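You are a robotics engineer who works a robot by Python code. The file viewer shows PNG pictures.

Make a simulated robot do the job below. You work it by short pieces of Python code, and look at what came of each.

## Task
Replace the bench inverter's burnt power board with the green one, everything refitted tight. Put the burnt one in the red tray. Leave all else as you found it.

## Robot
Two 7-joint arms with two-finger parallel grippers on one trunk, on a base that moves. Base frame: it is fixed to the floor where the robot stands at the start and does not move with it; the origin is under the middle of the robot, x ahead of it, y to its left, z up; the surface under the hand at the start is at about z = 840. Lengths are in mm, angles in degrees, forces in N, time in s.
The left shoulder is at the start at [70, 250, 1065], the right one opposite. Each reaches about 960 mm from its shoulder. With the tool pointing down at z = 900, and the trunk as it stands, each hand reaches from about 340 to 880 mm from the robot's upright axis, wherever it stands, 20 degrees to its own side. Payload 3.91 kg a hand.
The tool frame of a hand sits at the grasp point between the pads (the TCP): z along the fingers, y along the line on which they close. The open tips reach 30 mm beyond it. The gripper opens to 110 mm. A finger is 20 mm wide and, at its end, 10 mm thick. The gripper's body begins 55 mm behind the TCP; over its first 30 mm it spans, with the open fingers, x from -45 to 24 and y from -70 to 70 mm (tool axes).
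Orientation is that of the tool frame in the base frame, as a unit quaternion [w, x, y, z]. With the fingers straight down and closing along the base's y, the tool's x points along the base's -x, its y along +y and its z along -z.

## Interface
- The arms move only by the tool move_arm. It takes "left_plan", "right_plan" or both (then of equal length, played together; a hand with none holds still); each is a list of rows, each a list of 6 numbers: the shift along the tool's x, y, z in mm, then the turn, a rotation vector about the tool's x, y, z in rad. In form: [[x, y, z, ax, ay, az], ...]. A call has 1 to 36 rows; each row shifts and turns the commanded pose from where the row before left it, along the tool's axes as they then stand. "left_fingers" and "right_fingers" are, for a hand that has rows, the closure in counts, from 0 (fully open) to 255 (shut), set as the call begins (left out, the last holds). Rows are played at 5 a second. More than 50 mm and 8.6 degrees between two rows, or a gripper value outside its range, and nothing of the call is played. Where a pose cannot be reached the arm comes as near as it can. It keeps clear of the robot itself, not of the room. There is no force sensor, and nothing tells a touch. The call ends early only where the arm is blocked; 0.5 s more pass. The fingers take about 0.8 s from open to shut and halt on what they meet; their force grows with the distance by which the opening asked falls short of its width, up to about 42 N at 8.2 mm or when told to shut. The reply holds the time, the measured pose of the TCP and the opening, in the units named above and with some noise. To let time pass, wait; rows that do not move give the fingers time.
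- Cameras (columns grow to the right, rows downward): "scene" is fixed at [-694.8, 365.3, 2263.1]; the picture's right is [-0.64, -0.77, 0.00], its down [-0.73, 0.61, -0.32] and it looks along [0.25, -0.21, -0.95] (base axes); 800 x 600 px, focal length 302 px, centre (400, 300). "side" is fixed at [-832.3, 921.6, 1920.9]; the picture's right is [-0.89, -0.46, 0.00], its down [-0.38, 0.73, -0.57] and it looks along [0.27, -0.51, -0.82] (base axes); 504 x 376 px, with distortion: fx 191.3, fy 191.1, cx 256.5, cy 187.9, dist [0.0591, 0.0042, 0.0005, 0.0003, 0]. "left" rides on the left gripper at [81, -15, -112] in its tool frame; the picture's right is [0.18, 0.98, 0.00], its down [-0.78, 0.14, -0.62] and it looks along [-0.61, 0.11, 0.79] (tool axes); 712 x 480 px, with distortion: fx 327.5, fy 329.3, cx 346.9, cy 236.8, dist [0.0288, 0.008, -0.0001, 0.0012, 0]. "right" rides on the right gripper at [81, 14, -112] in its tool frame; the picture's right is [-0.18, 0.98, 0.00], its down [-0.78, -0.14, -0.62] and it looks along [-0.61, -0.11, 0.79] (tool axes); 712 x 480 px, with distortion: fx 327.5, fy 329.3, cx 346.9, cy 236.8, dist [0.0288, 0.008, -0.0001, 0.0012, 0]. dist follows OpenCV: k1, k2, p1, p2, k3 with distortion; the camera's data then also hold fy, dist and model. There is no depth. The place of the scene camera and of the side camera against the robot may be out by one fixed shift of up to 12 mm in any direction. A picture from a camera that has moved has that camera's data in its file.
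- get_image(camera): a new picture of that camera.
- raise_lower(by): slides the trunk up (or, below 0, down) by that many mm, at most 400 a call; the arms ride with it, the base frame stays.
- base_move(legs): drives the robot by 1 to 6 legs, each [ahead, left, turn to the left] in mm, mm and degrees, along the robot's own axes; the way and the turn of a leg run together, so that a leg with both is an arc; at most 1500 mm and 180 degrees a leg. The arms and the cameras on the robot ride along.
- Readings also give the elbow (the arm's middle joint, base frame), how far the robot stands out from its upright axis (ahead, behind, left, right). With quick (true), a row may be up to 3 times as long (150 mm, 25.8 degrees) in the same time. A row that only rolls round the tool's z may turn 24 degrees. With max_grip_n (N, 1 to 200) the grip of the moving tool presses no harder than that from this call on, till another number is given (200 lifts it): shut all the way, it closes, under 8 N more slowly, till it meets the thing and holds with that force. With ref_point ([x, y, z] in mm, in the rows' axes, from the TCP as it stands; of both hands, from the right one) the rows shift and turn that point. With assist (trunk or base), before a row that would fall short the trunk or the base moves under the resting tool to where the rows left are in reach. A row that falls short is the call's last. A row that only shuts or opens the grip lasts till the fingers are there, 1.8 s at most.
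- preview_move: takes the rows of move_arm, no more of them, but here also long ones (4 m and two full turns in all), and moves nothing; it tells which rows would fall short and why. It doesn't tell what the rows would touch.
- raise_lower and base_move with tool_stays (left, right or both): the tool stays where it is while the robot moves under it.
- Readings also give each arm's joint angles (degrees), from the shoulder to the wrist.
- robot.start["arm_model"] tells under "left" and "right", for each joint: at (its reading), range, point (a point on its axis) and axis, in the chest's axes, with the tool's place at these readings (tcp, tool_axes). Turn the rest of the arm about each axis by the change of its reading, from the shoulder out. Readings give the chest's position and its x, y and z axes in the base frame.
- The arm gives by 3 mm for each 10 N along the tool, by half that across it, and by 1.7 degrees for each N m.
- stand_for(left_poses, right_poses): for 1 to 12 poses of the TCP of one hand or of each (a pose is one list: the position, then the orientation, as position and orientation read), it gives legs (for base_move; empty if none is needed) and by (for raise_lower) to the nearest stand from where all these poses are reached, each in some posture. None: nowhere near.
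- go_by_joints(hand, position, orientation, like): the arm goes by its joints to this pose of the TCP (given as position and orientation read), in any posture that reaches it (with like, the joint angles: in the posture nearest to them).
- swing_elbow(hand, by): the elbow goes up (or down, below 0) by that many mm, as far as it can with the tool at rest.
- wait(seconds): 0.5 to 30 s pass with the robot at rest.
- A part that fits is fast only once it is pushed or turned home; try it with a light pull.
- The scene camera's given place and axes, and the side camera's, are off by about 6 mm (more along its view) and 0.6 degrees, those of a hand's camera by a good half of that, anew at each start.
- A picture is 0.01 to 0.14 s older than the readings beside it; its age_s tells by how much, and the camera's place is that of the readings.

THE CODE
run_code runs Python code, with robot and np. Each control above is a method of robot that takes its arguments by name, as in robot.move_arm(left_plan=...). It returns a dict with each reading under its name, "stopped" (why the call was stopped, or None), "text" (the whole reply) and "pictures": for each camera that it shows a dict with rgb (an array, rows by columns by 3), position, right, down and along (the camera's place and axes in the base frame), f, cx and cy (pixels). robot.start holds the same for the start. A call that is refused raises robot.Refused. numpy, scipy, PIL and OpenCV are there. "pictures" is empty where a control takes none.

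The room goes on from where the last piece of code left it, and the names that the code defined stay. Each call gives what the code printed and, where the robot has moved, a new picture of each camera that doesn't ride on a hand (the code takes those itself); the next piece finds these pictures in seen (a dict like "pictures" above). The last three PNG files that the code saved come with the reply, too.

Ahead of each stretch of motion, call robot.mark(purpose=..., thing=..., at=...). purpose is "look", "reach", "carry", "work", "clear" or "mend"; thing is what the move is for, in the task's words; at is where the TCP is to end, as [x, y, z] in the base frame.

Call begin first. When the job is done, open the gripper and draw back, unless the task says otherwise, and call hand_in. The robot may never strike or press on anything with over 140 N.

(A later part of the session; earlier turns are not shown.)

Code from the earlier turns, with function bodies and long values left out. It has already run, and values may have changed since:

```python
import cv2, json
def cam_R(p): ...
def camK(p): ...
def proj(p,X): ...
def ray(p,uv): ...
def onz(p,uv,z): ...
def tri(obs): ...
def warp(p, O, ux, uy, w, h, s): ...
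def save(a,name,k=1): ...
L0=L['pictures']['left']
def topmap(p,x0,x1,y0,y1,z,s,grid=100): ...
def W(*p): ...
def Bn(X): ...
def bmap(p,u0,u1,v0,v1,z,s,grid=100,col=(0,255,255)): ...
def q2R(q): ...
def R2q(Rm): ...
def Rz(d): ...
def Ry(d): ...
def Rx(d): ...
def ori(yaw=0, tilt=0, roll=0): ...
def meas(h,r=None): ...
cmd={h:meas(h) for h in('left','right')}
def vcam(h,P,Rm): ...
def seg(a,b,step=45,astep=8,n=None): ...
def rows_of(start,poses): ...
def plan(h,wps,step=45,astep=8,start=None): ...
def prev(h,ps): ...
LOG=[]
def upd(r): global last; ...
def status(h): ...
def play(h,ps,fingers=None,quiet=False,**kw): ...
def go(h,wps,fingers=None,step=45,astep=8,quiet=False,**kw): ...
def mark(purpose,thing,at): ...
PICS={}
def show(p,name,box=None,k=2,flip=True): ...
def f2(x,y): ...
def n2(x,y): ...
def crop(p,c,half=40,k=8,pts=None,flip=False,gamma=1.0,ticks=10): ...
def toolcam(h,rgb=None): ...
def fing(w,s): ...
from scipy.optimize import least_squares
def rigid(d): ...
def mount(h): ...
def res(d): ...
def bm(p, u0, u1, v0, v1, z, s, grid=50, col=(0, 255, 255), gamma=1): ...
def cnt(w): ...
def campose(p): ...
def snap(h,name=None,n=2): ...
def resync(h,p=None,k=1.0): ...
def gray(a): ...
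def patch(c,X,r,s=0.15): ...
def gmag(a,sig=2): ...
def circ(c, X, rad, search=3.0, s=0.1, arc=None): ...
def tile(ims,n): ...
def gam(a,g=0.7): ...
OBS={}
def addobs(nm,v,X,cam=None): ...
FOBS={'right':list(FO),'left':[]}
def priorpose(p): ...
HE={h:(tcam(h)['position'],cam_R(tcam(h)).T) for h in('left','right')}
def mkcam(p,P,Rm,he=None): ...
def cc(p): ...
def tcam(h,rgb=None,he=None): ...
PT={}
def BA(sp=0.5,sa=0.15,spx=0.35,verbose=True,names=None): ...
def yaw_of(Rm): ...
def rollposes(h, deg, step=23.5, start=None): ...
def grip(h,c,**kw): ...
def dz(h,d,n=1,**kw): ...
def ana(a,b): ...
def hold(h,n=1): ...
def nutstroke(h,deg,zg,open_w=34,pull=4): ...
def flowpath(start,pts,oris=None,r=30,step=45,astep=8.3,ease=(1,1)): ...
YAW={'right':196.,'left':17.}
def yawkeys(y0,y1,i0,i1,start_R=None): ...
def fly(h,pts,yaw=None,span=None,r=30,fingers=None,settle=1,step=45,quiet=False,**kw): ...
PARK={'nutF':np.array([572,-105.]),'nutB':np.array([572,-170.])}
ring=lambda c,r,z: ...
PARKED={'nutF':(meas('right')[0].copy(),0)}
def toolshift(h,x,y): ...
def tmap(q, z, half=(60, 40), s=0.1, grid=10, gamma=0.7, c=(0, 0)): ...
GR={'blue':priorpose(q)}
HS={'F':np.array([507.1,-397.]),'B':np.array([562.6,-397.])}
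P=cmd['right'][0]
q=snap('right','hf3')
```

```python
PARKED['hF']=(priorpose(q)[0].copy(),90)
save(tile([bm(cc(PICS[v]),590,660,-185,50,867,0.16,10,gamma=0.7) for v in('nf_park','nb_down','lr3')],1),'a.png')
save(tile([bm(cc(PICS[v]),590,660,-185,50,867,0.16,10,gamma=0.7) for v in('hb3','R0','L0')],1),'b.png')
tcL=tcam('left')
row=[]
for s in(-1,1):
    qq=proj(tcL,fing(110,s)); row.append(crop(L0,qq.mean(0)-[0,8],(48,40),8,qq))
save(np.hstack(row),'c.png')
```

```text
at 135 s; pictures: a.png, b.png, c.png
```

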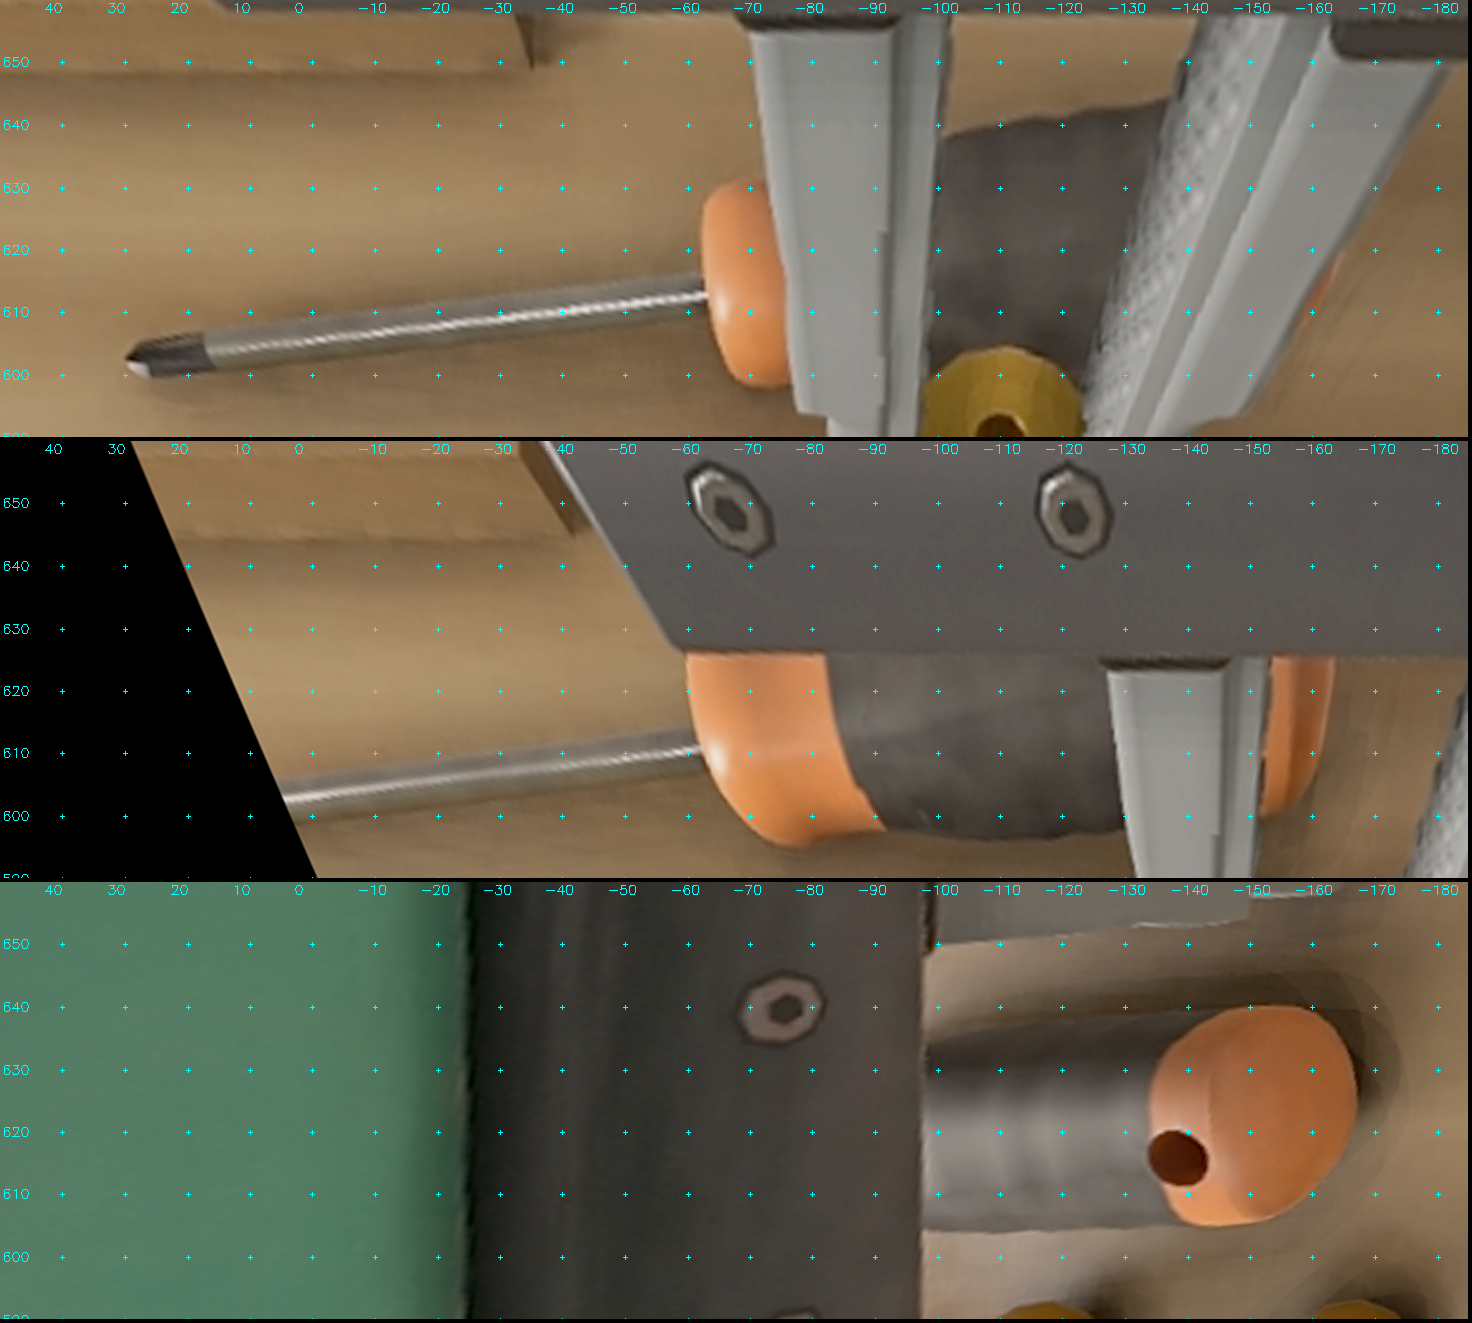

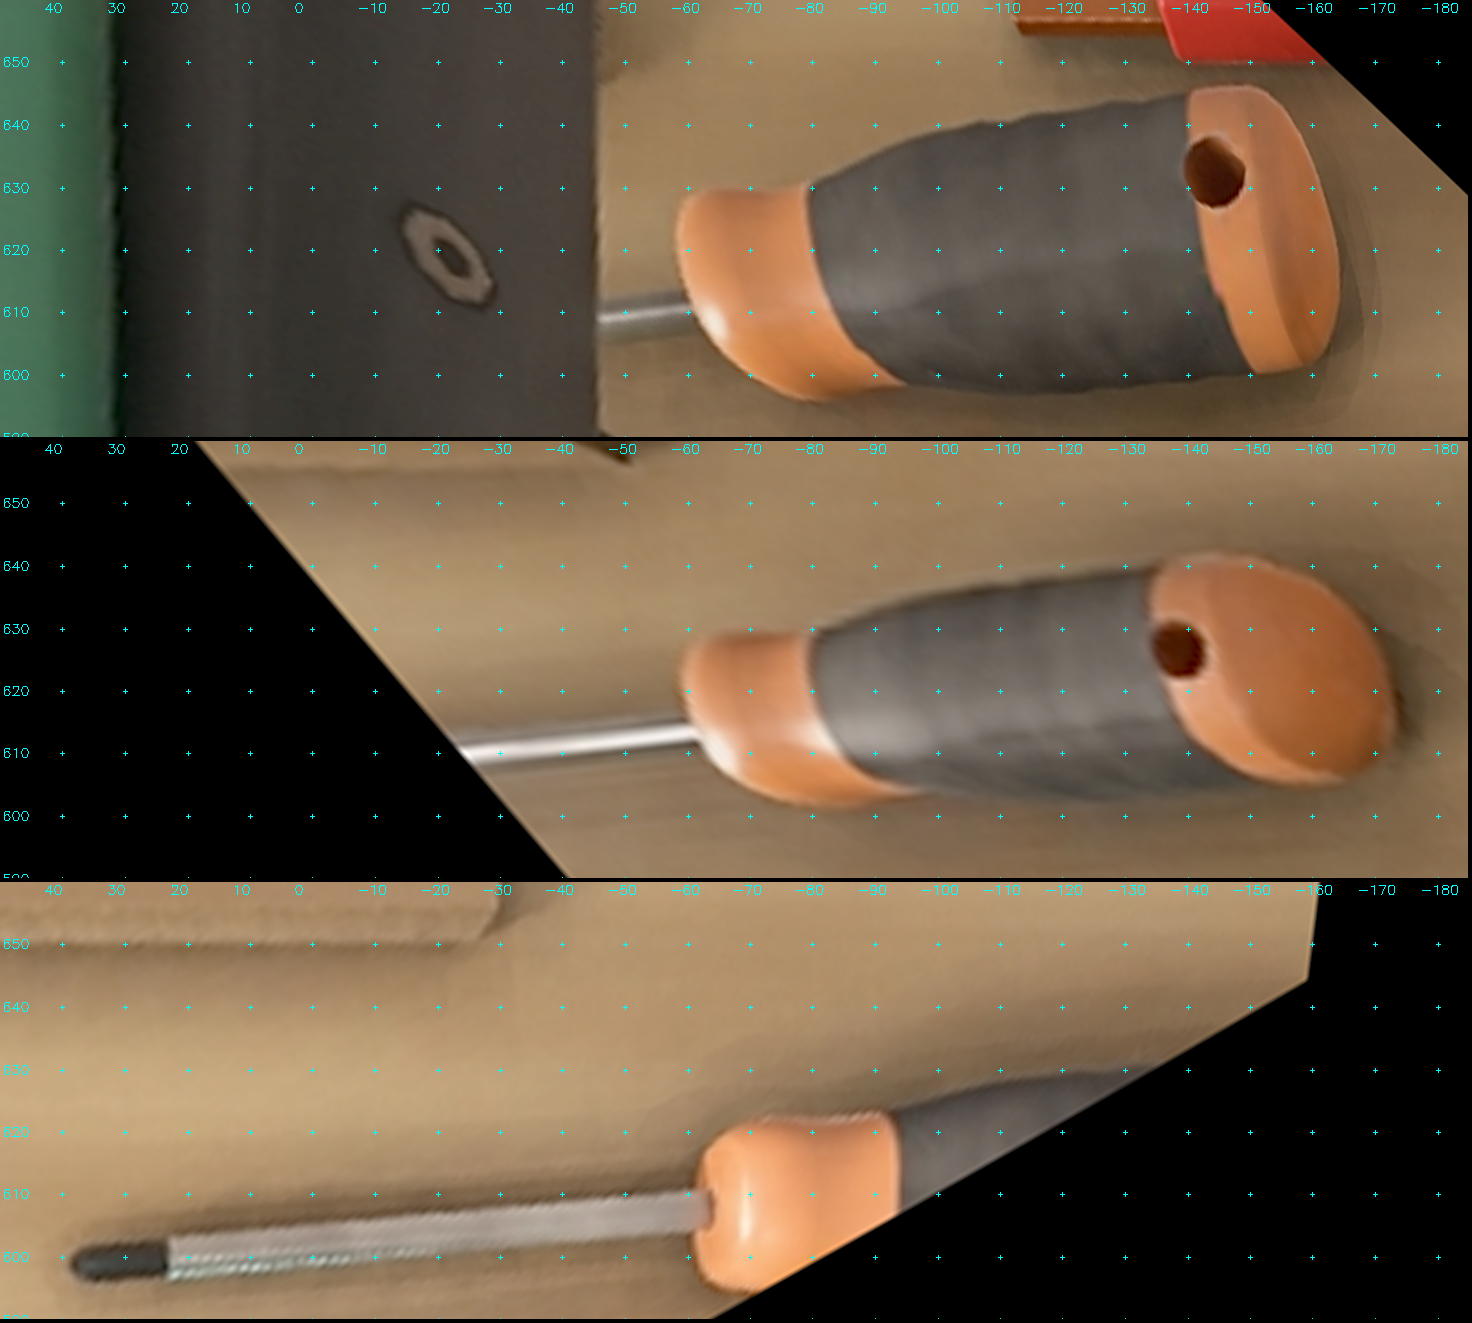

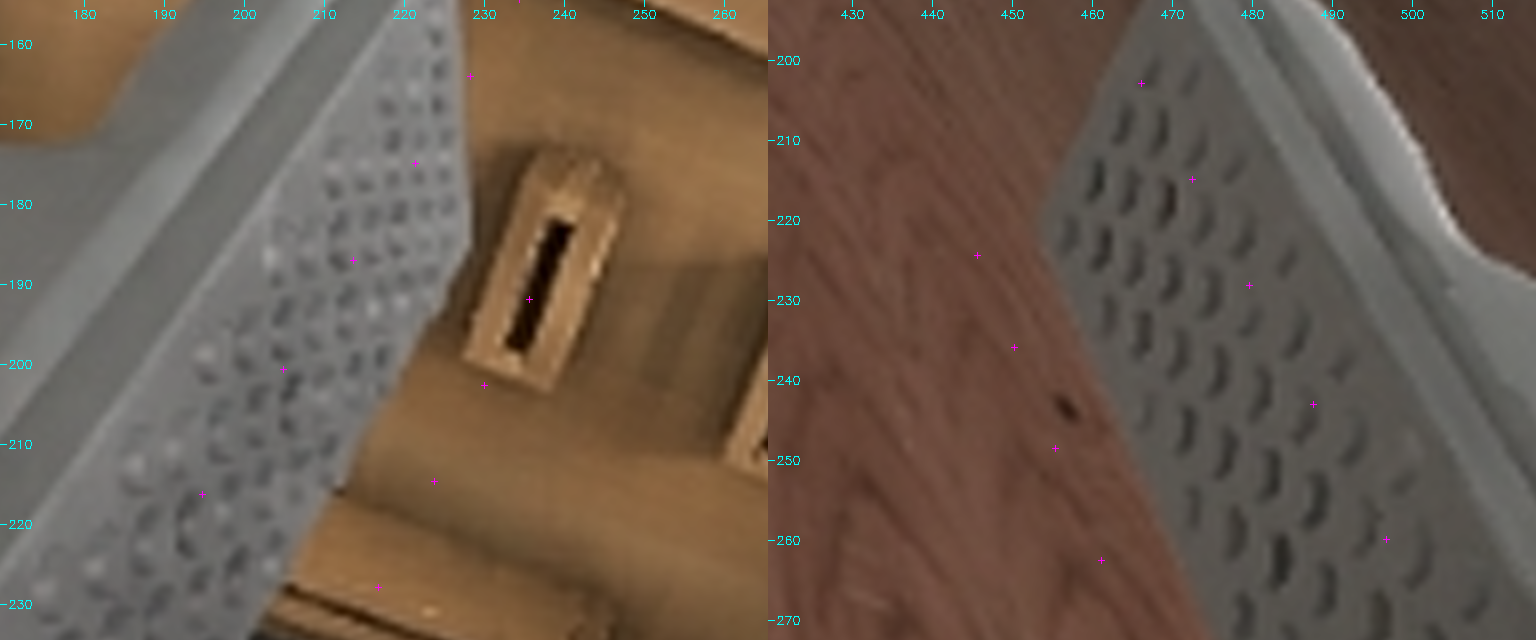

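```python
save(np.hstack([crop(L0,(222,168),(36,36),10),crop(L0,(468,205),(36,36),10)]),'a.png')
def darkblob(p,uv,r=6,bright=False):
    x0,y0=int(round(uv[0])),int(round(uv[1])); g=gray(p['rgb'])
    a=cv2.getRectSubPix(g,(2*r+1,2*r+1),(x0,y0)); a=cv2.resize(a,None,fx=8,fy=8,interpolation=cv2.INTER_CUBIC)
    if bright:a=-a
    bg=np.median(np.r_[a[0],a[-1],a[:,0],a[:,-1]]); c=a.shape[0]//2; lo=np.percentile(a[c-16:c+16,c-16:c+16],10)
    m=(a<(bg*0.6+lo*0.4)).astype(np.uint8); n,lab,st,ce=cv2.connectedComponentsWithStats(m)
    k=1+np.argmin(np.linalg.norm(ce[1:]-c,axis=1)-0.02*st[1:,4]**0.5*8)
    cs=cv2.findContours((lab==k).astype(np.uint8),cv2.RETR_EXTERNAL,cv2.CHAIN_APPROX_NONE)[0][0]
    (ex,ey),_,_=cv2.fitEllipse(cv2.convexHull(cs)) if len(cv2.convexHull(cs))>5 else (ce[k],0,0)
    return np.array([x0-r+(ex+.5)/8-.5,y0-r+(ey+.5)/8-.5])
new={'H4':{'L0':n2(350,219),'R0':n2(1328,464),'nb_down':f2(218,342),'hf3':f2(1277,264)},
     'H3':{'L0':n2(429,256),'R0':n2(1396,470),'nb_down':f2(68,355)},
     'H2':{'L0':n2(501,289),'nf_park':f2(194,420),'nf_down':f2(125,352)},
     'H1':{'L0':n2(568,320),'nf_park':f2(57,435)},
     'gBR':{'nf_park':f2(536,668),'nf_down':f2(503,618),'nb_down':f2(247,657),'hf3':f2(1027,371),'lb3':f2(174,355)},
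     'hole':{'R0':n2(1186,373),'inv1':f2(157,497),'lb3':f2(232,575),'lr3':f2(472,540),'hb3':f2(1280,629)}}
vis=[]
for nm,d in new.items():
    for v,uv in d.items():
        r_=7 if nm[0]=='H' else 12 if nm=='gBR' else 17
        if nm=='hole' and v in('R0','inv1'): r_=8
        w=darkblob(PICS[v],uv,r_); OBS.setdefault(nm,{})[v]=w
        a=crop(PICS[v],w,18,5,[w],gamma=0.7); cv2.putText(a,nm+' '+v,(30,170),0,0.5,(255,255,0),1); vis.append(a)
save(tile(vis,8),'b.png')
```

```text
at 135 s; pictures: a.png, b.png
```

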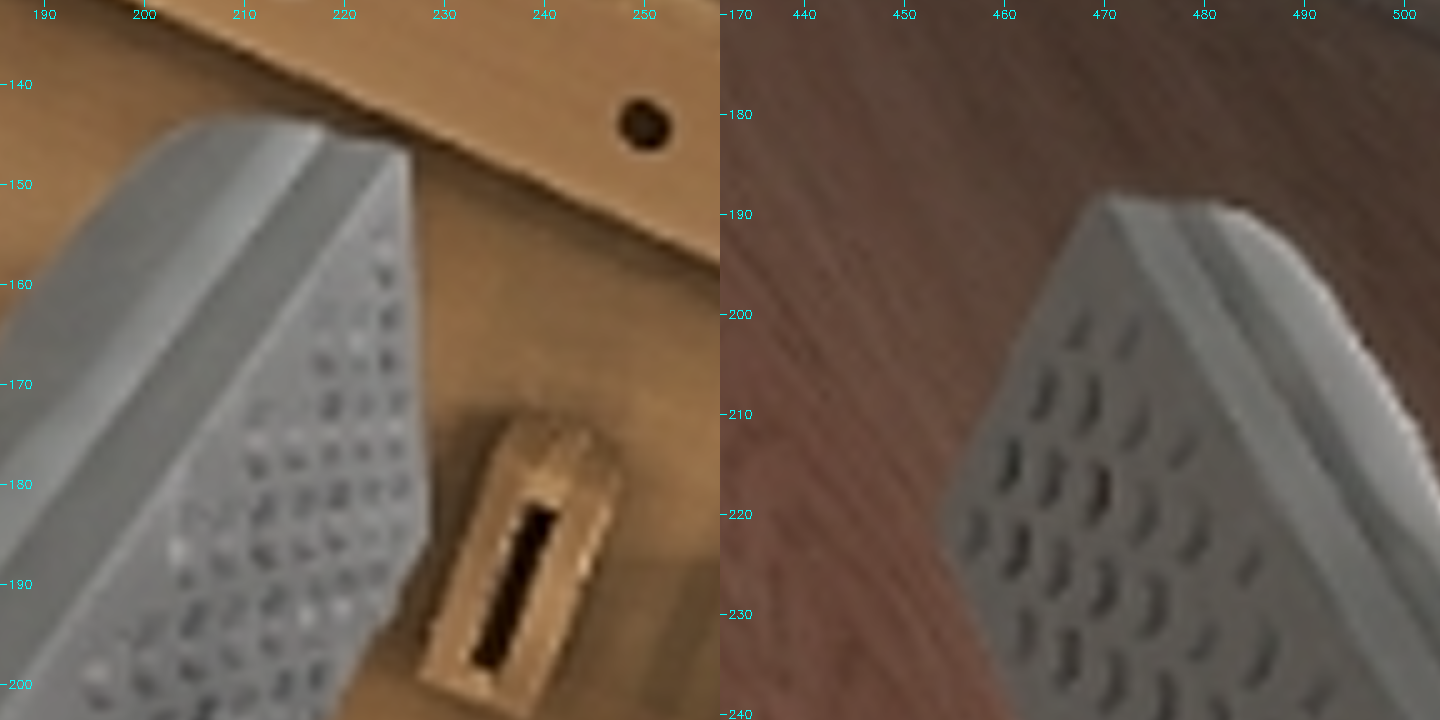

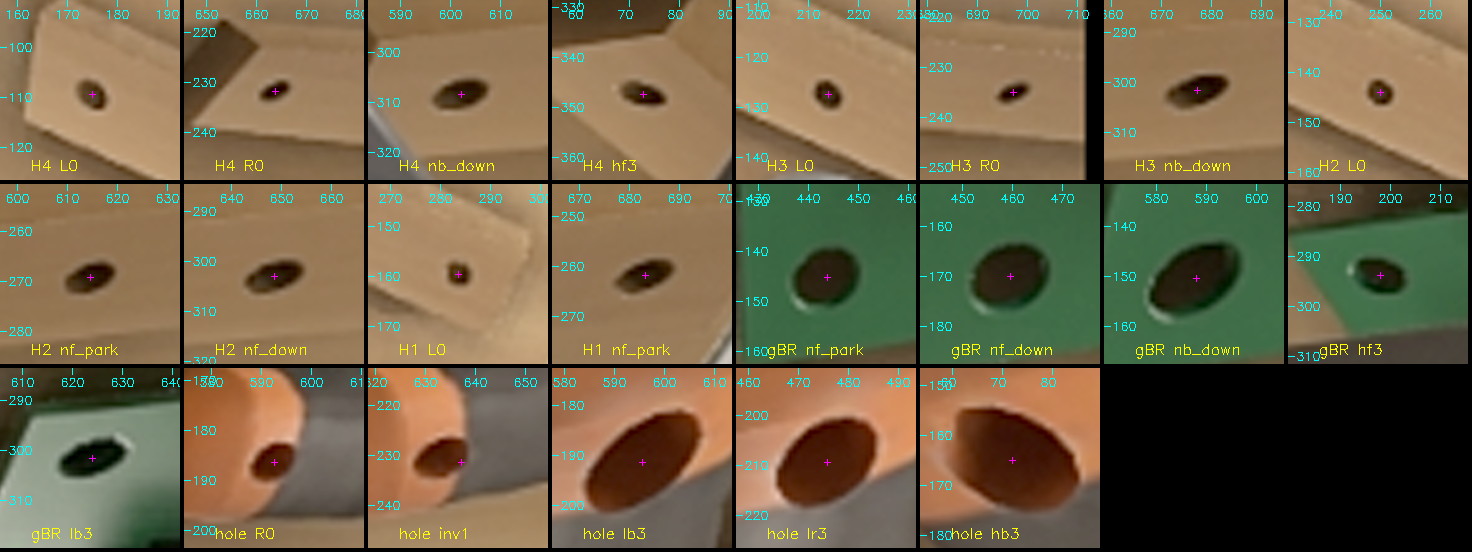

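```python
OBS['hole']['inv1']=np.array([633,230.7])
FOBS['left']=[([10,-55,30],(226.6,146.7)),([-10,-55,30],(228.7,184.8)),([10,55,30],(469.8,187.6)),([-10,55,30],(453,220))]
from scipy.ndimage import map_coordinates
from scipy.optimize import minimize
def ringfit(c,X,rb=3.6,ri=2.6,ro=4.9,search=2.0,s=0.08):
    # bright rim (radius rb) between a darker recess and a darker surround
    r=ro+search+1; g=cv2.GaussianBlur(np.sqrt(np.minimum(gray(patch(c,X,r,s)),150)),(0,0),2); c0=r/s
    ang=np.radians(np.arange(0,360,5)); ca,sa=np.cos(ang),np.sin(ang)
    f=lambda du,dv,rr: map_coordinates(g,[c0-(du+rr*ca)/s,c0-(dv+rr*sa)/s],order=1).mean()
    sc=lambda a,b: f(a,b,rb)-0.7*f(a,b,ri)-0.3*f(a,b,ro)
    best=max((sc(a,b),a,b) for a in np.arange(-search,search+.01,0.2) for b in np.arange(-search,search+.01,0.2))
    o=minimize(lambda x:-sc(*x),best[1:],method='Nelder-Mead',options=dict(initial_simplex=np.array(best[1:])+np.r_[np.zeros((1,2)),0.1*np.eye(2)],xatol=0.01))
    return np.array([X[0]+o.x[0],X[1]+o.x[1],X[2]])
vis=[]
def viz(c,Y,rad,lab,r=7,s=0.08):
    a=gam(patch(c,Y,r,s)).copy(); n=a.shape[0]//2; cv2.circle(a,(n,n),int(rad/s),(0,255,255),1); cv2.putText(a,lab,(2,12),0,0.45,(255,255,0),1); return a
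for nm,views in(('sFL',['inv1','nf0','nf1','lb0','lb2','lr0','hb0','hb2']),('sFR',['inv1','nf5','nf_up']),('sBL',['R0','nb0','nb1','lb0','lb2','hf0','hf2']),('sBR',['R0','nf0','nf1','nb0','nb1'])):
    OBS[nm]={}
    for v in views:
        c=cc(PICS[v]); Y=ringfit(c,np.array([*PT[nm][:2],872.])); addobs(nm,v,Y); vis.append(viz(c,Y,3.6,nm+' '+v))
save(tile(vis,8),'a.png'); vis=[]
for nm,X,rad,views in(('pnF',[572,-105,863],12.3,['nb_down','lb3','lr3','hb3','hf3']),('pnB',[572,-160,863],12.3,['lr3','hb3','hf3']),('nutB',PT['nutB'],12.3,['nf1','nf5','nf_up','nb0']),
                      ('cap',PT['cap'],9.1,['nf5','nb1']),('big1',[630,-435,908],9.5,[])):
    for v in views:
        c=cc(PICS[v]); Y,rr=circ(c,np.array(X,float),rad); addobs(nm,v,Y); vis.append(viz(c,Y,rr,nm+' '+v,15,0.17))
save(tile(vis,8),'b.png')
import inspect
def BA(sp=0.6,sa=0.15,spx=0.4,verbose=True,names=None):
    names=[n for n in (names or OBS) if len(OBS[n])>=2]
    views=sorted({v for n in names for v in OBS[n]})
    pri={v:priorpose(PICS[v]) for v in views}; mts={h:mount(h) for h in('left','right')}
    X0=np.array([tri([(cc(PICS[v]),uv) for v,uv in OBS[n].items()])[0] for n in names])
    byv={v:([i for i,n in enumerate(names) if v in OBS[n]],np.array([OBS[n][v] for n in names if v in OBS[n]])) for v in views}
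    def unpack(x):
        he={}
        for k,h in enumerate(('left','right')):
            t,r=rigid(x[6*k:6*k+6]); c,A=mts[h]; he[h]=(c+A@t,A@r)
        ps={}
        for k,v in enumerate(views):
            t,r=rigid(x[12+6*k:18+6*k]); ps[v]=(pri[v][0]+t,r@pri[v][1])
        return he,ps,X0+x[12+6*len(views):].reshape(-1,3)
    def res(x):
        he,ps,X=unpack(x); r=[]
        for v in views:
            idx,uv=byv[v]; r.append(((proj(mkcam(PICS[v],*ps[v],he[PICS[v]['hand']]),X[idx])-uv)/spx).ravel())
        for h in he:
            if FOBS[h]: r.append(((proj(tcam(h,he=he[h]),[f[0] for f in FOBS[h]])-np.array([f[1] for f in FOBS[h]]))/1.5).ravel())
        r.append((x[:12].reshape(2,6)/[2.5,2.5,6,.3,.3,.3]).ravel())
        r.append((x[12:12+6*len(views)].reshape(-1,6)/[sp,sp,sp,sa,sa,sa]).ravel())
        return np.concatenate(r)
    s=least_squares(res,np.zeros(12+6*len(views)+3*len(names)),loss='soft_l1',f_scale=2,max_nfev=25)
    he,ps,X=unpack(s.x); HE.update(he)
    for v in views: PICS[v]['fit']=ps[v]
    for n,x in zip(names,X): PT[n]=x
    if verbose:
        print('cost',round(s.cost,1),'HE',np.round(s.x[:12],2).tolist())
        for k,v in enumerate(views):
            idx,uv=byv[v]; e=proj(cc(PICS[v]),X[idx])-uv
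            if verbose>1 or np.abs(e).max()>0.9: print(v,np.round(s.x[12+6*k:18+6*k],2).tolist(),'px',np.round(np.abs(e).max(),2),'vs meas',ps[v][0]-PICS[v]['meas'][0])
        print({n:np.round(PT[n],1).tolist() for n in names})
BA(verbose=2)
for h in HE: print(h,HE[h][0],mount(h)[0],np.round(proj(tcam(h),[f[0] for f in FOBS[h]])-np.array([f[1] for f in FOBS[h]]),1).tolist())
```

```text
cost 27.7 HE [0.08, 0.56, 10.32, -0.27, -0.18, -0.17, 1.73, -1.44, -1.31, 0.13, 0.39, -0.31]
L0 [0.23, -0.1, 0.13, -0.04, -0.08, 0.02] px 0.06 vs meas [ 0.2 -0.1  0.1]
R0 [-0.14, 0.23, 0.1, 0.04, -0.01, -0.05] px 0.16 vs meas [-0.3  0.2  0.4]
hb0 [-0.17, -0.15, -0.04, -0.01, 0.01, 0.02] px 0.05 vs meas [-0.2 -0.   0.5]
hb2 [-0.32, 0.42, 0.34, 0.05, 0.06, -0.03] px 0.14 vs meas [-0.3  0.9 -0.3]
hb3 [0.12, 0.13, 0.0, 0.03, 0.02, -0.05] px 0.25 vs meas [-0.  -0.3 -0.3]
hf0 [-0.53, -0.3, -0.48, -0.04, 0.08, -0.01] px 0.18 vs meas [ 0.3 -0.2 -1.1]
hf2 [0.53, -0.33, 0.06, -0.03, -0.05, -0.05] px 0.17 vs meas [-0.1  0.   0.6]
hf3 [0.65, -0.8, 0.06, -0.03, -0.02, -0.06] px 0.11 vs meas [ 0.9 -1.   0.2]
inv1 [0.25, 0.04, 0.27, 0.01, -0.04, 0.08] px 0.19 vs meas [0.6 0.6 0.5]
lb0 [0.33, 0.24, 0.46, 0.01, -0.04, 0.07] px 0.26 vs meas [ 0.9 -0.3  0.1]
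lb2 [-0.12, -0.0, -0.48, 0.0, -0.01, 0.01] px 0.22 vs meas [-0.1  0.2 -0.9]
lb3 [-0.15, 0.16, 0.2, -0.02, 0.02, 0.03] px 0.16 vs meas [-0.2  0.2  0.2]
lr0 [0.03, -0.3, -0.12, -0.02, -0.01, 0.01] px 0.07 vs meas [-0.6 -0.5  0.3]
lr3 [0.02, -0.25, 0.07, -0.01, -0.01, 0.05] px 0.22 vs meas [-0.5  0.1  0.6]
nb0 [0.57, -0.79, 0.3, -0.12, -0.03, 0.05] px 0.22 vs meas [ 0.9 -0.   0.7]
nb1 [-0.13, 0.19, -0.41, 0.0, -0.01, -0.15] px 0.28 vs meas [-0.6  0.4 -0.2]
nb_down [-0.08, 0.21, -0.21, -0.04, 0.03, -0.03] px 0.13 vs meas [0.1 0.7 0.1]
nf0 [-0.26, 0.17, -0.26, 0.06, 0.07, 0.02] px 0.41 vs meas [-0.4  1.  -0.1]
nf1 [-0.1, 0.43, -0.13, 0.08, 0.02, 0.04] px 0.13 vs meas [-0.6  0.3  0.4]
nf5 [0.0, 0.41, 0.07, 0.0, -0.0, 0.1] px 0.11 vs meas [ 0.3  0.7 -0.6]
nf_down [0.47, -0.44, -0.06, -0.05, 0.02, -0.02] px 0.13 vs meas [ 1.  -1.  -0.2]
nf_park [-1.08, 1.09, -0.0, 0.09, 0.02, 0.05] px 0.23 vs meas [-0.1  1.3  0.6]
nf_up [-0.27, -0.24, 0.09, -0.02, 0.01, 0.01] px 0.07 vs meas [-0.3 -0.6  0.2]
{'nutF': [506.9, -382.3, 908.5], 'nutB': [562.7, -382.2, 908.4], 'cap': [535.2, -487.9, 897.7], 'sBL': [590.7, -354.2, 871.5], 'sBR': [591.2, -505.9, 870.7], 'sFL': [478.7, -354.1, 870.9], 'sFR': [479.4, -506.0, 870.7], 'H4': [676.3, -15.2, 861.4], 'H3': [676.2, 24.7, 861.5], 'H2': [675.9, 64.5, 861.8], 'H1': [675.7, 104.3, 861.8], 'gBR': [567.2, -49.0, 859.0], 'hole': [620.0, -148.5, 880.3], 'pnF': [572.8, -105.2, 863.0], 'pnB': [573.3, -159.9, 862.9]}
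left [  75.2  -14.3 -104.8] [  81.8  -15.6 -112.6] [[0.6, -1.6], [0.5, 1.0], [-0.5, -1.0], [-0.1, 1.2]]
right [  82.6   16.8 -112.4] [  81.    14.8 -112.3] [[0.2, 0.0], [0.5, 0.4], [-1.1, 0.8], [-1.8, 0.0], [1.0, -0.0], [1.0, 0.6], [-1.5, 0.5], [1.5, 0.4]]
at 135 s; pictures: a.png, b.png
```

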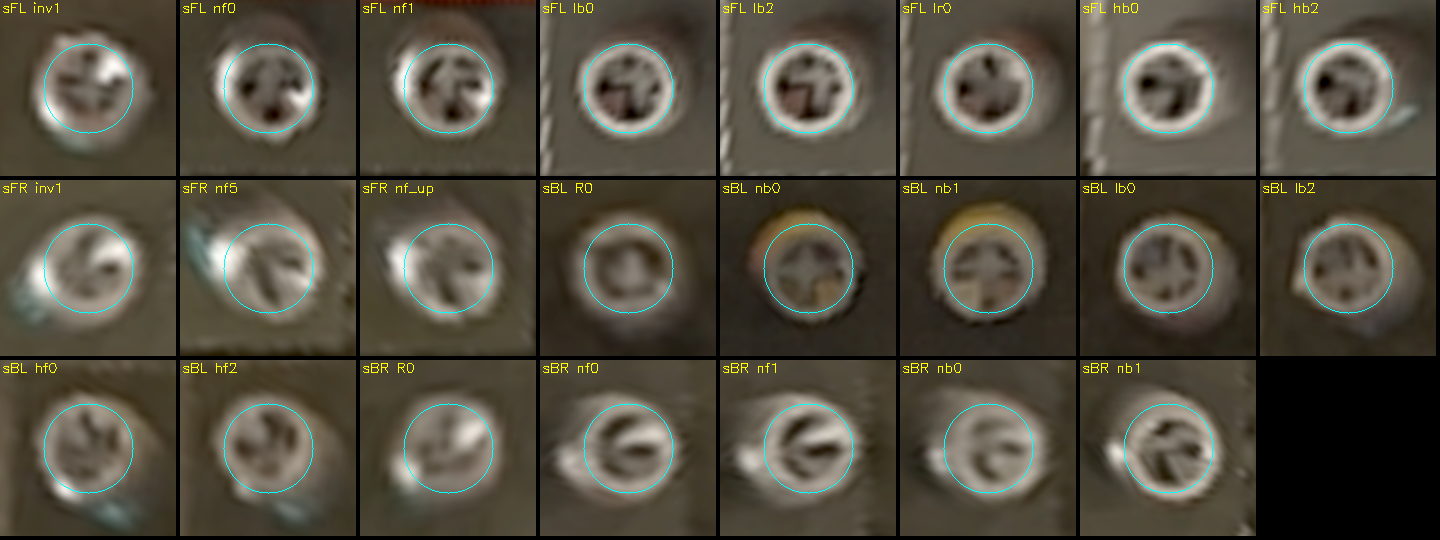

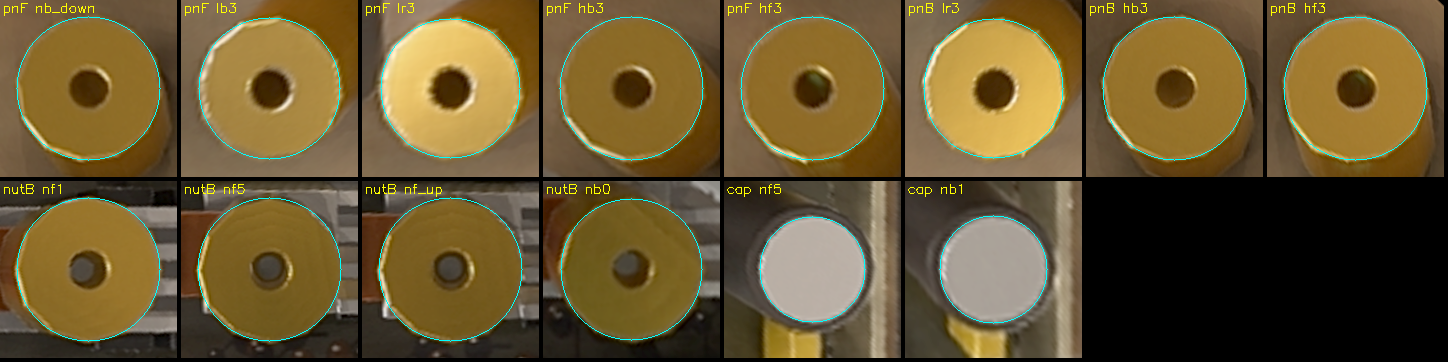

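```python
tipX,e=tri([(cc(PICS['nf_park']),f2(221,595)),(cc(PICS['nf_down']),f2(146,539)),(cc(L0),n2(497,147))]); print('tip',tipX,e)
print('black',tri([(cc(PICS['nf_park']),f2(277,579)),(cc(PICS['nf_down']),f2(212,524)),(cc(L0),n2(465,134))]))
# shaft axis from its centre lines in three views
def lineplane(c,a,b):
    r=ray(c,[a,b]); n=np.cross(r[0],r[1]); return n/np.linalg.norm(n),np.array(c['position'])
pl=[lineplane(cc(PICS['nf_park']),f2(277,579),f2(572,510)),lineplane(cc(L0),n2(465,134),n2(266,46)),lineplane(cc(PICS['nf_down']),f2(212,524),f2(551,447))]
for v in(30,-63,-76,-150):
    A=np.array([[n[0],n[2]] for n,o in pl]); b=np.array([n@o-n[1]*v for n,o in pl]); print(v,np.linalg.lstsq(A,b,rcond=None)[0])
print('collar front',tri([(cc(L0),n2(266,46)),(cc(PICS['nf_park']),f2(583,508))]))
cmd['left']=L0['fit']
ps=flowpath(cmd['left'],[[613,-76,1010],[613,-76,940],[613,-76,883]],yawkeys(17,94,0,1.5))
prev('left',ps); 
```

```text
tip [608.8  41.4 855.1] [0.41, 0.16, 0.58]
black (array([610.2,  26.1, 856.3]), [0.21, 0.47, 0.54])
30 [610.9 854.6]
-63 [616.7 861.5]
-76 [617.5 862.5]
-150 [622.1 868.1]
collar front (array([618.8, -62.2, 857. ]), [1.01, 1.01])
every row is in reach
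at 135 s; pictures: scene, side
```

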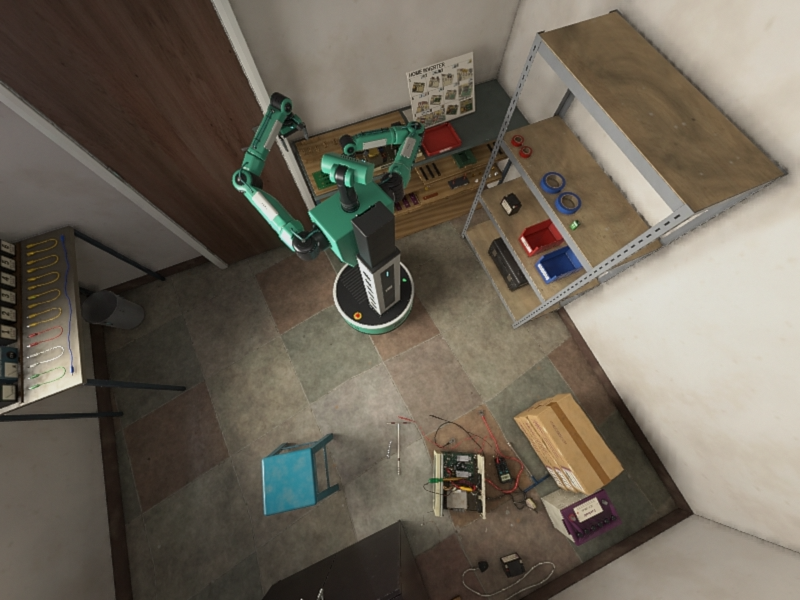

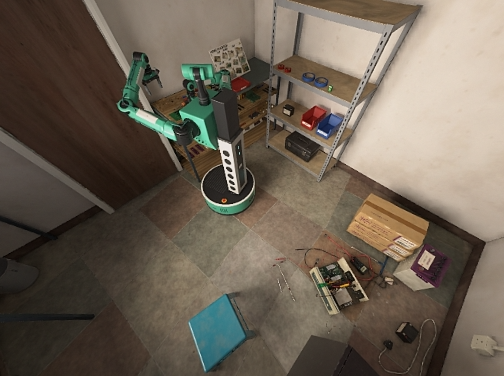

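```python
def play2(pl,pr,fl=None,fr=None,quiet=False,**kw):
    pl=list(pl);pr=list(pr); n=max(len(pl),len(pr))
    pl+=[pl[-1] if pl else cmd['left']]*(n-len(pl)); pr+=[pr[-1] if pr else cmd['right']]*(n-len(pr))
    for i in range(0,n,36):
        a=dict(left_plan=rows_of(cmd['left'],pl[i:i+36]),right_plan=rows_of(cmd['right'],pr[i:i+36]))
        if i==0:
            if fl is not None:a['left_fingers']=int(fl)
            if fr is not None:a['right_fingers']=int(fr)
        r=upd(robot.move_arm(**a,**kw)); LOG.append(r['text']); cmd['left']=pl[i:i+36][-1]; cmd['right']=pr[i:i+36][-1]
        if r.get('stopped'): print(r['text']); status('left');status('right'); raise RuntimeError('stopped')
    if not quiet: status('left');status('right')
mark('clear','front heat sink',[*PARK['hF'],893])
dz('right',0.8,fingers=cnt(38),quiet=True)
P=cmd['right'][0]
pr=flowpath(cmd['right'],[[P[0],P[1],975],[540,-340,1035]],yawkeys(90,20,0.6,2),r=40); YAW['right']=20
pl=hold('left',4)+flowpath(cmd['left'],[[617.3,-76,990],[617.3,-76,925]],yawkeys(17,93.9,0,1.3),r=40); YAW['left']=93.9
pl+=[pl[-1]]
for k in range(max(len(pl),len(pr))): print(k,pl[min(k,len(pl)-1)][0],pr[min(k,len(pr)-1)][0])
mark('reach','screwdriver',[617.3,-76,883])
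play2(pl,pr,fl=cnt(44))
q=snap('left','sd0'); print(campose(q)[0]); show(q,'a.png')
save(tmap(q,priorpose(q)[0][2]-863.5,(75,40),0.13,c=(20,0)),'b.png')
```

```text
0 [ 563.2  129.8 1108.8] [ 464.  -105.   911.4]
1 [ 563.2  129.8 1108.8] [ 464.2 -105.7  945.1]
2 [ 563.2  129.8 1108.8] [ 468.4 -118.5  972.2]
3 [ 563.2  129.8 1108.8] [ 476.9 -144.8  985.2]
4 [ 567.4  113.7 1099.6] [ 486.1 -173.4  992.5]
5 [ 573.1   92.2 1087.1] [ 495.3 -201.7  999.7]
6 [ 578.7   70.6 1074.7] [ 504.5 -230.4 1007. ]
7 [ 584.3   49.5 1062.5] [ 513.7 -258.6 1014.2]
8 [ 590.    27.9 1050. ] [ 522.9 -287.3 1021.5]
9 [ 595.5    6.8 1037.8] [ 531.  -312.2 1027.9]
10 [ 601.2  -14.8 1025.4] [ 536.9 -330.3 1032.5]
11 [ 606.9  -36.3 1012.9] [ 540. -340. 1035.]
12 [612.2 -56.6 999.3] [ 540. -340. 1035.]
13 [616.1 -71.6 979.3] [ 540. -340. 1035.]
14 [617.3 -76.  954.4] [ 540. -340. 1035.]
15 [617.3 -76.  935.4] [ 540. -340. 1035.]
16 [617.3 -76.  925. ] [ 540. -340. 1035.]
17 [617.3 -76.  925. ] [ 540. -340. 1035.]
left t 140.7 pos [617.2 -74.4 926.9] err [-0.1  1.6  1.9] aerr [-0.2  0.3  0. ] w 43.9 j [98.9, -19.4, -94.2, 53.8, 101.1, -89.1, 149.7] elb [ 389.8  220.2 1121.7]
right t 140.7 pos [ 540.6 -341.7 1034.6] err [ 0.6 -1.7 -0.4] aerr [-0.1  0.2  0.2] w 38.5 j [91.1, 85.4, -64.6, 115.7, 102.1, -113.7, 29.7] elb [ 306.1 -582.2 1075.7]
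[616.5 -75.1 926.9]
at 141 s; pictures: scene, side, a.png, b.png
```

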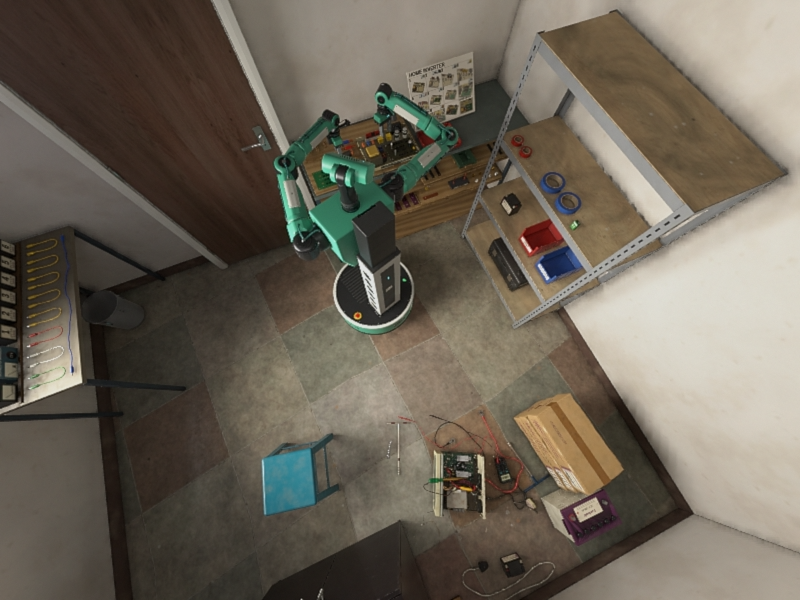

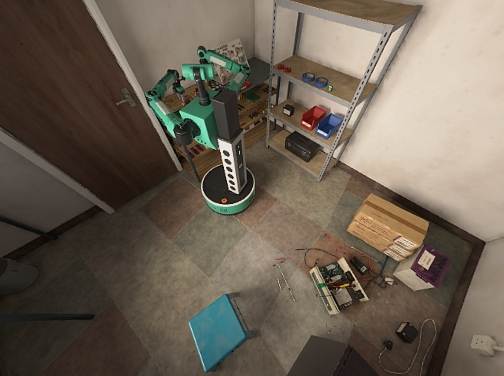

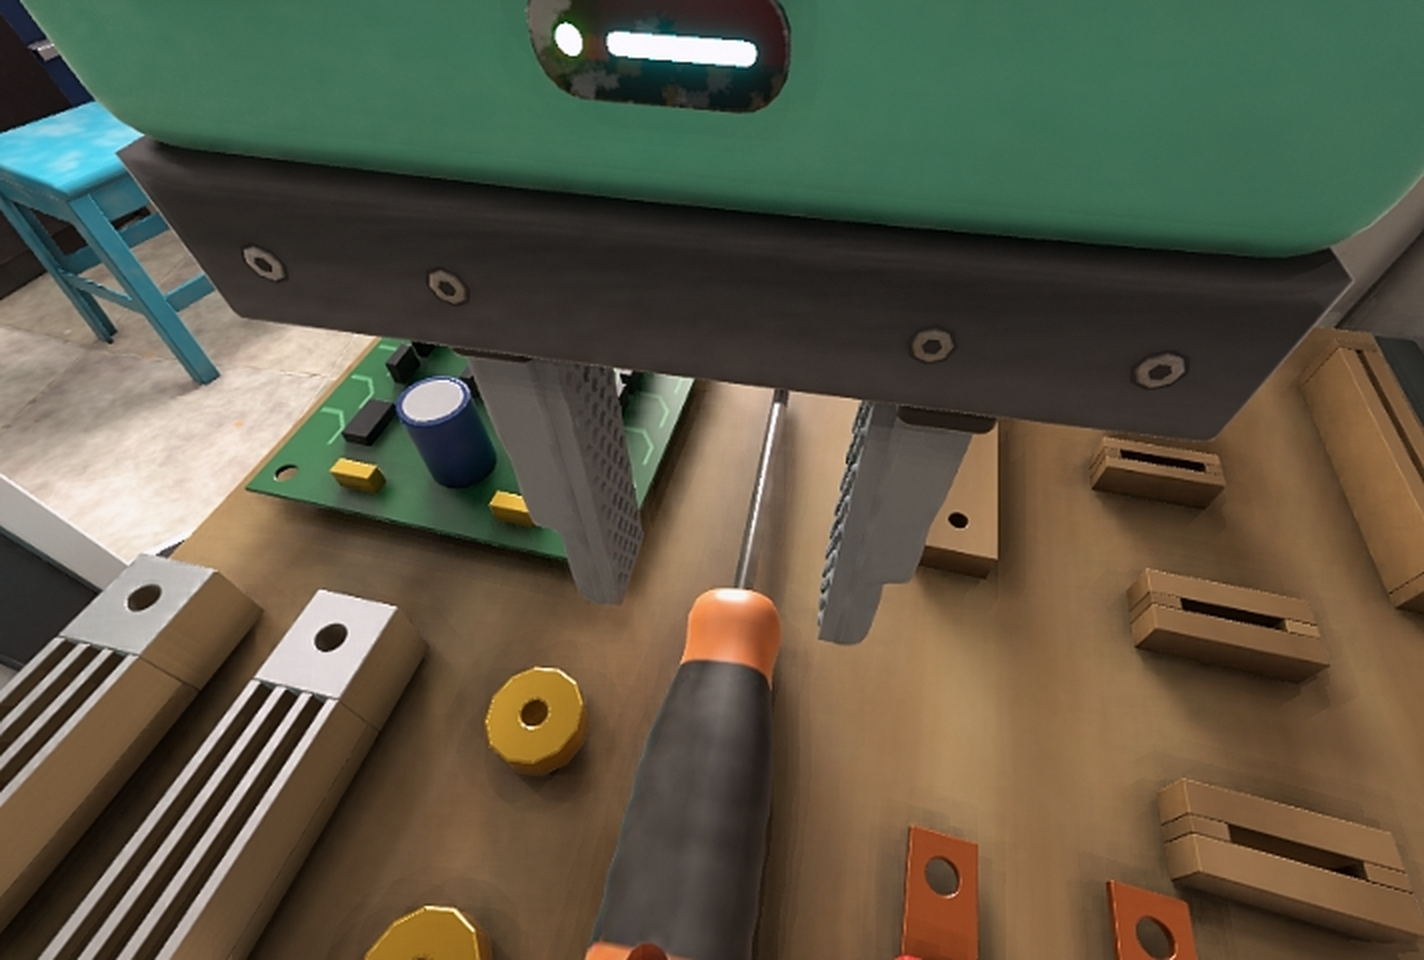

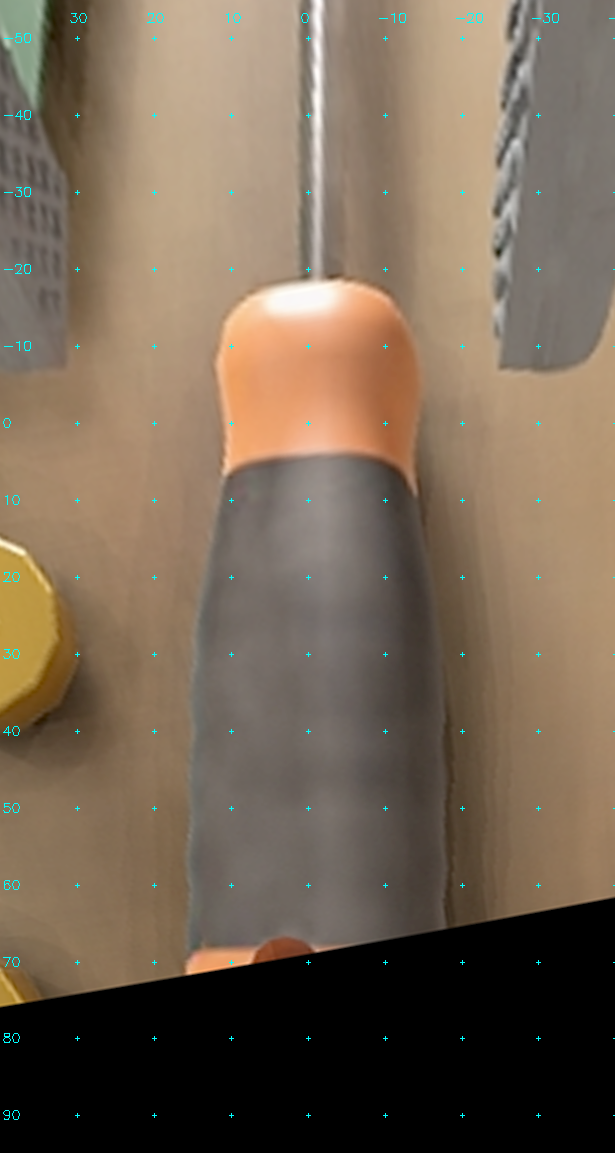

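```python
resync('left',q,0.9)
P=toolshift('left',3,-1.5); print(P)
fly('left',[[P[0],P[1],900],[P[0],P[1],883.5]],yaw=93.9,settle=0,r=8)
grip('left',255)
q=snap('left','sd1'); GR['sd']=priorpose(q); print(GR['sd'][0])
mark('carry','screwdriver',[P[0],P[1],983])
r=upd(robot.raise_lower(by=100)); print(r['text'])
for h in cmd: cmd[h]=(cmd[h][0]+[0,0,100],cmd[h][1]); status(h)
q=snap('left','sd2'); show(q,'a.png')
save(np.hstack([tmap(PICS['sd1'],20.5,(70,30),0.13,c=(10,0)),tmap(q,20.5,(70,30),0.13,c=(10,0))]),'b.png')
```

```text
[618.6 -77.8 926.7]
left t 141.7 pos [617.  -78.8 883.6] err [-1.6 -1.1  0.1] aerr [ 0.3 -0.2  0. ] w 43.9 j [95.1, -19.9, -96.2, 54.0, 98.1, -86.3, 150.3] elb [ 389.1  219.  1096.7]
left t 142.3 pos [618.4 -78.9 884.4] err [-0.2 -1.2  0.9] aerr [ 0.3 -0.1  0. ] w 26.5 j [95.1, -20.0, -96.2, 53.7, 98.2, -86.5, 150.2] elb [ 389.1  219.  1096.7]
[617.8 -78.7 884.6]
time_s: 144.0
left_position: [568.0, -255.1, 983.1]
left_orientation: [0.003, -0.622, 0.783, 0.0]
left_gripper_width: 26.2
left_joint angles: [95.3, -19.9, -96.2, 53.9, 98.4, -86.4, 150.2]
left_elbow: [438.0, 93.3, 1193.5]
right_position: [418.5, -483.3, 1134.1]
right_orientation: [-0.002, -0.028, 1.0, 0.0]
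right_gripper_width: 38.5
right_joint angles: [92.1, 85.3, -65.5, 115.7, 102.3, -113.8, 29.8]
right_elbow: [121.3, -644.8, 1175.8]
trunk travel left (down, up): [-600.0, 340.0]
robot x, y, heading: [-3.6, 1.6, -0.1]
stands out: [628.0, 290.0, 323.0, 723.0]
chest position: [5.1, -3.4, 1163.8]
chest axes: [[1.0, 0.0, -0.0037], [0.0, 1.0, 0.0031], [0.0037, -0.0031, 1.0]]
left t 144.0 pos [617.8 -77.9 983.1] err [-0.8 -0.1 -0.4] aerr [ 0.3 -0.2  0. ] w 26.2 j [95.3, -19.9, -96.2, 53.9, 98.4, -86.4, 150.2] elb [ 391.6  217.3 1193.5]
right t 144.0 pos [ 541.5 -339.8 1134.1] err [ 1.5  0.2 -0.9] aerr [-0.1  0.2  0.2] w 38.5 j [92.1, 85.3, -65.5, 115.7, 102.3, -113.8, 29.8] elb [ 304.5 -581.2 1175.8]
at 144 s; pictures: scene, side, a.png, b.png
```

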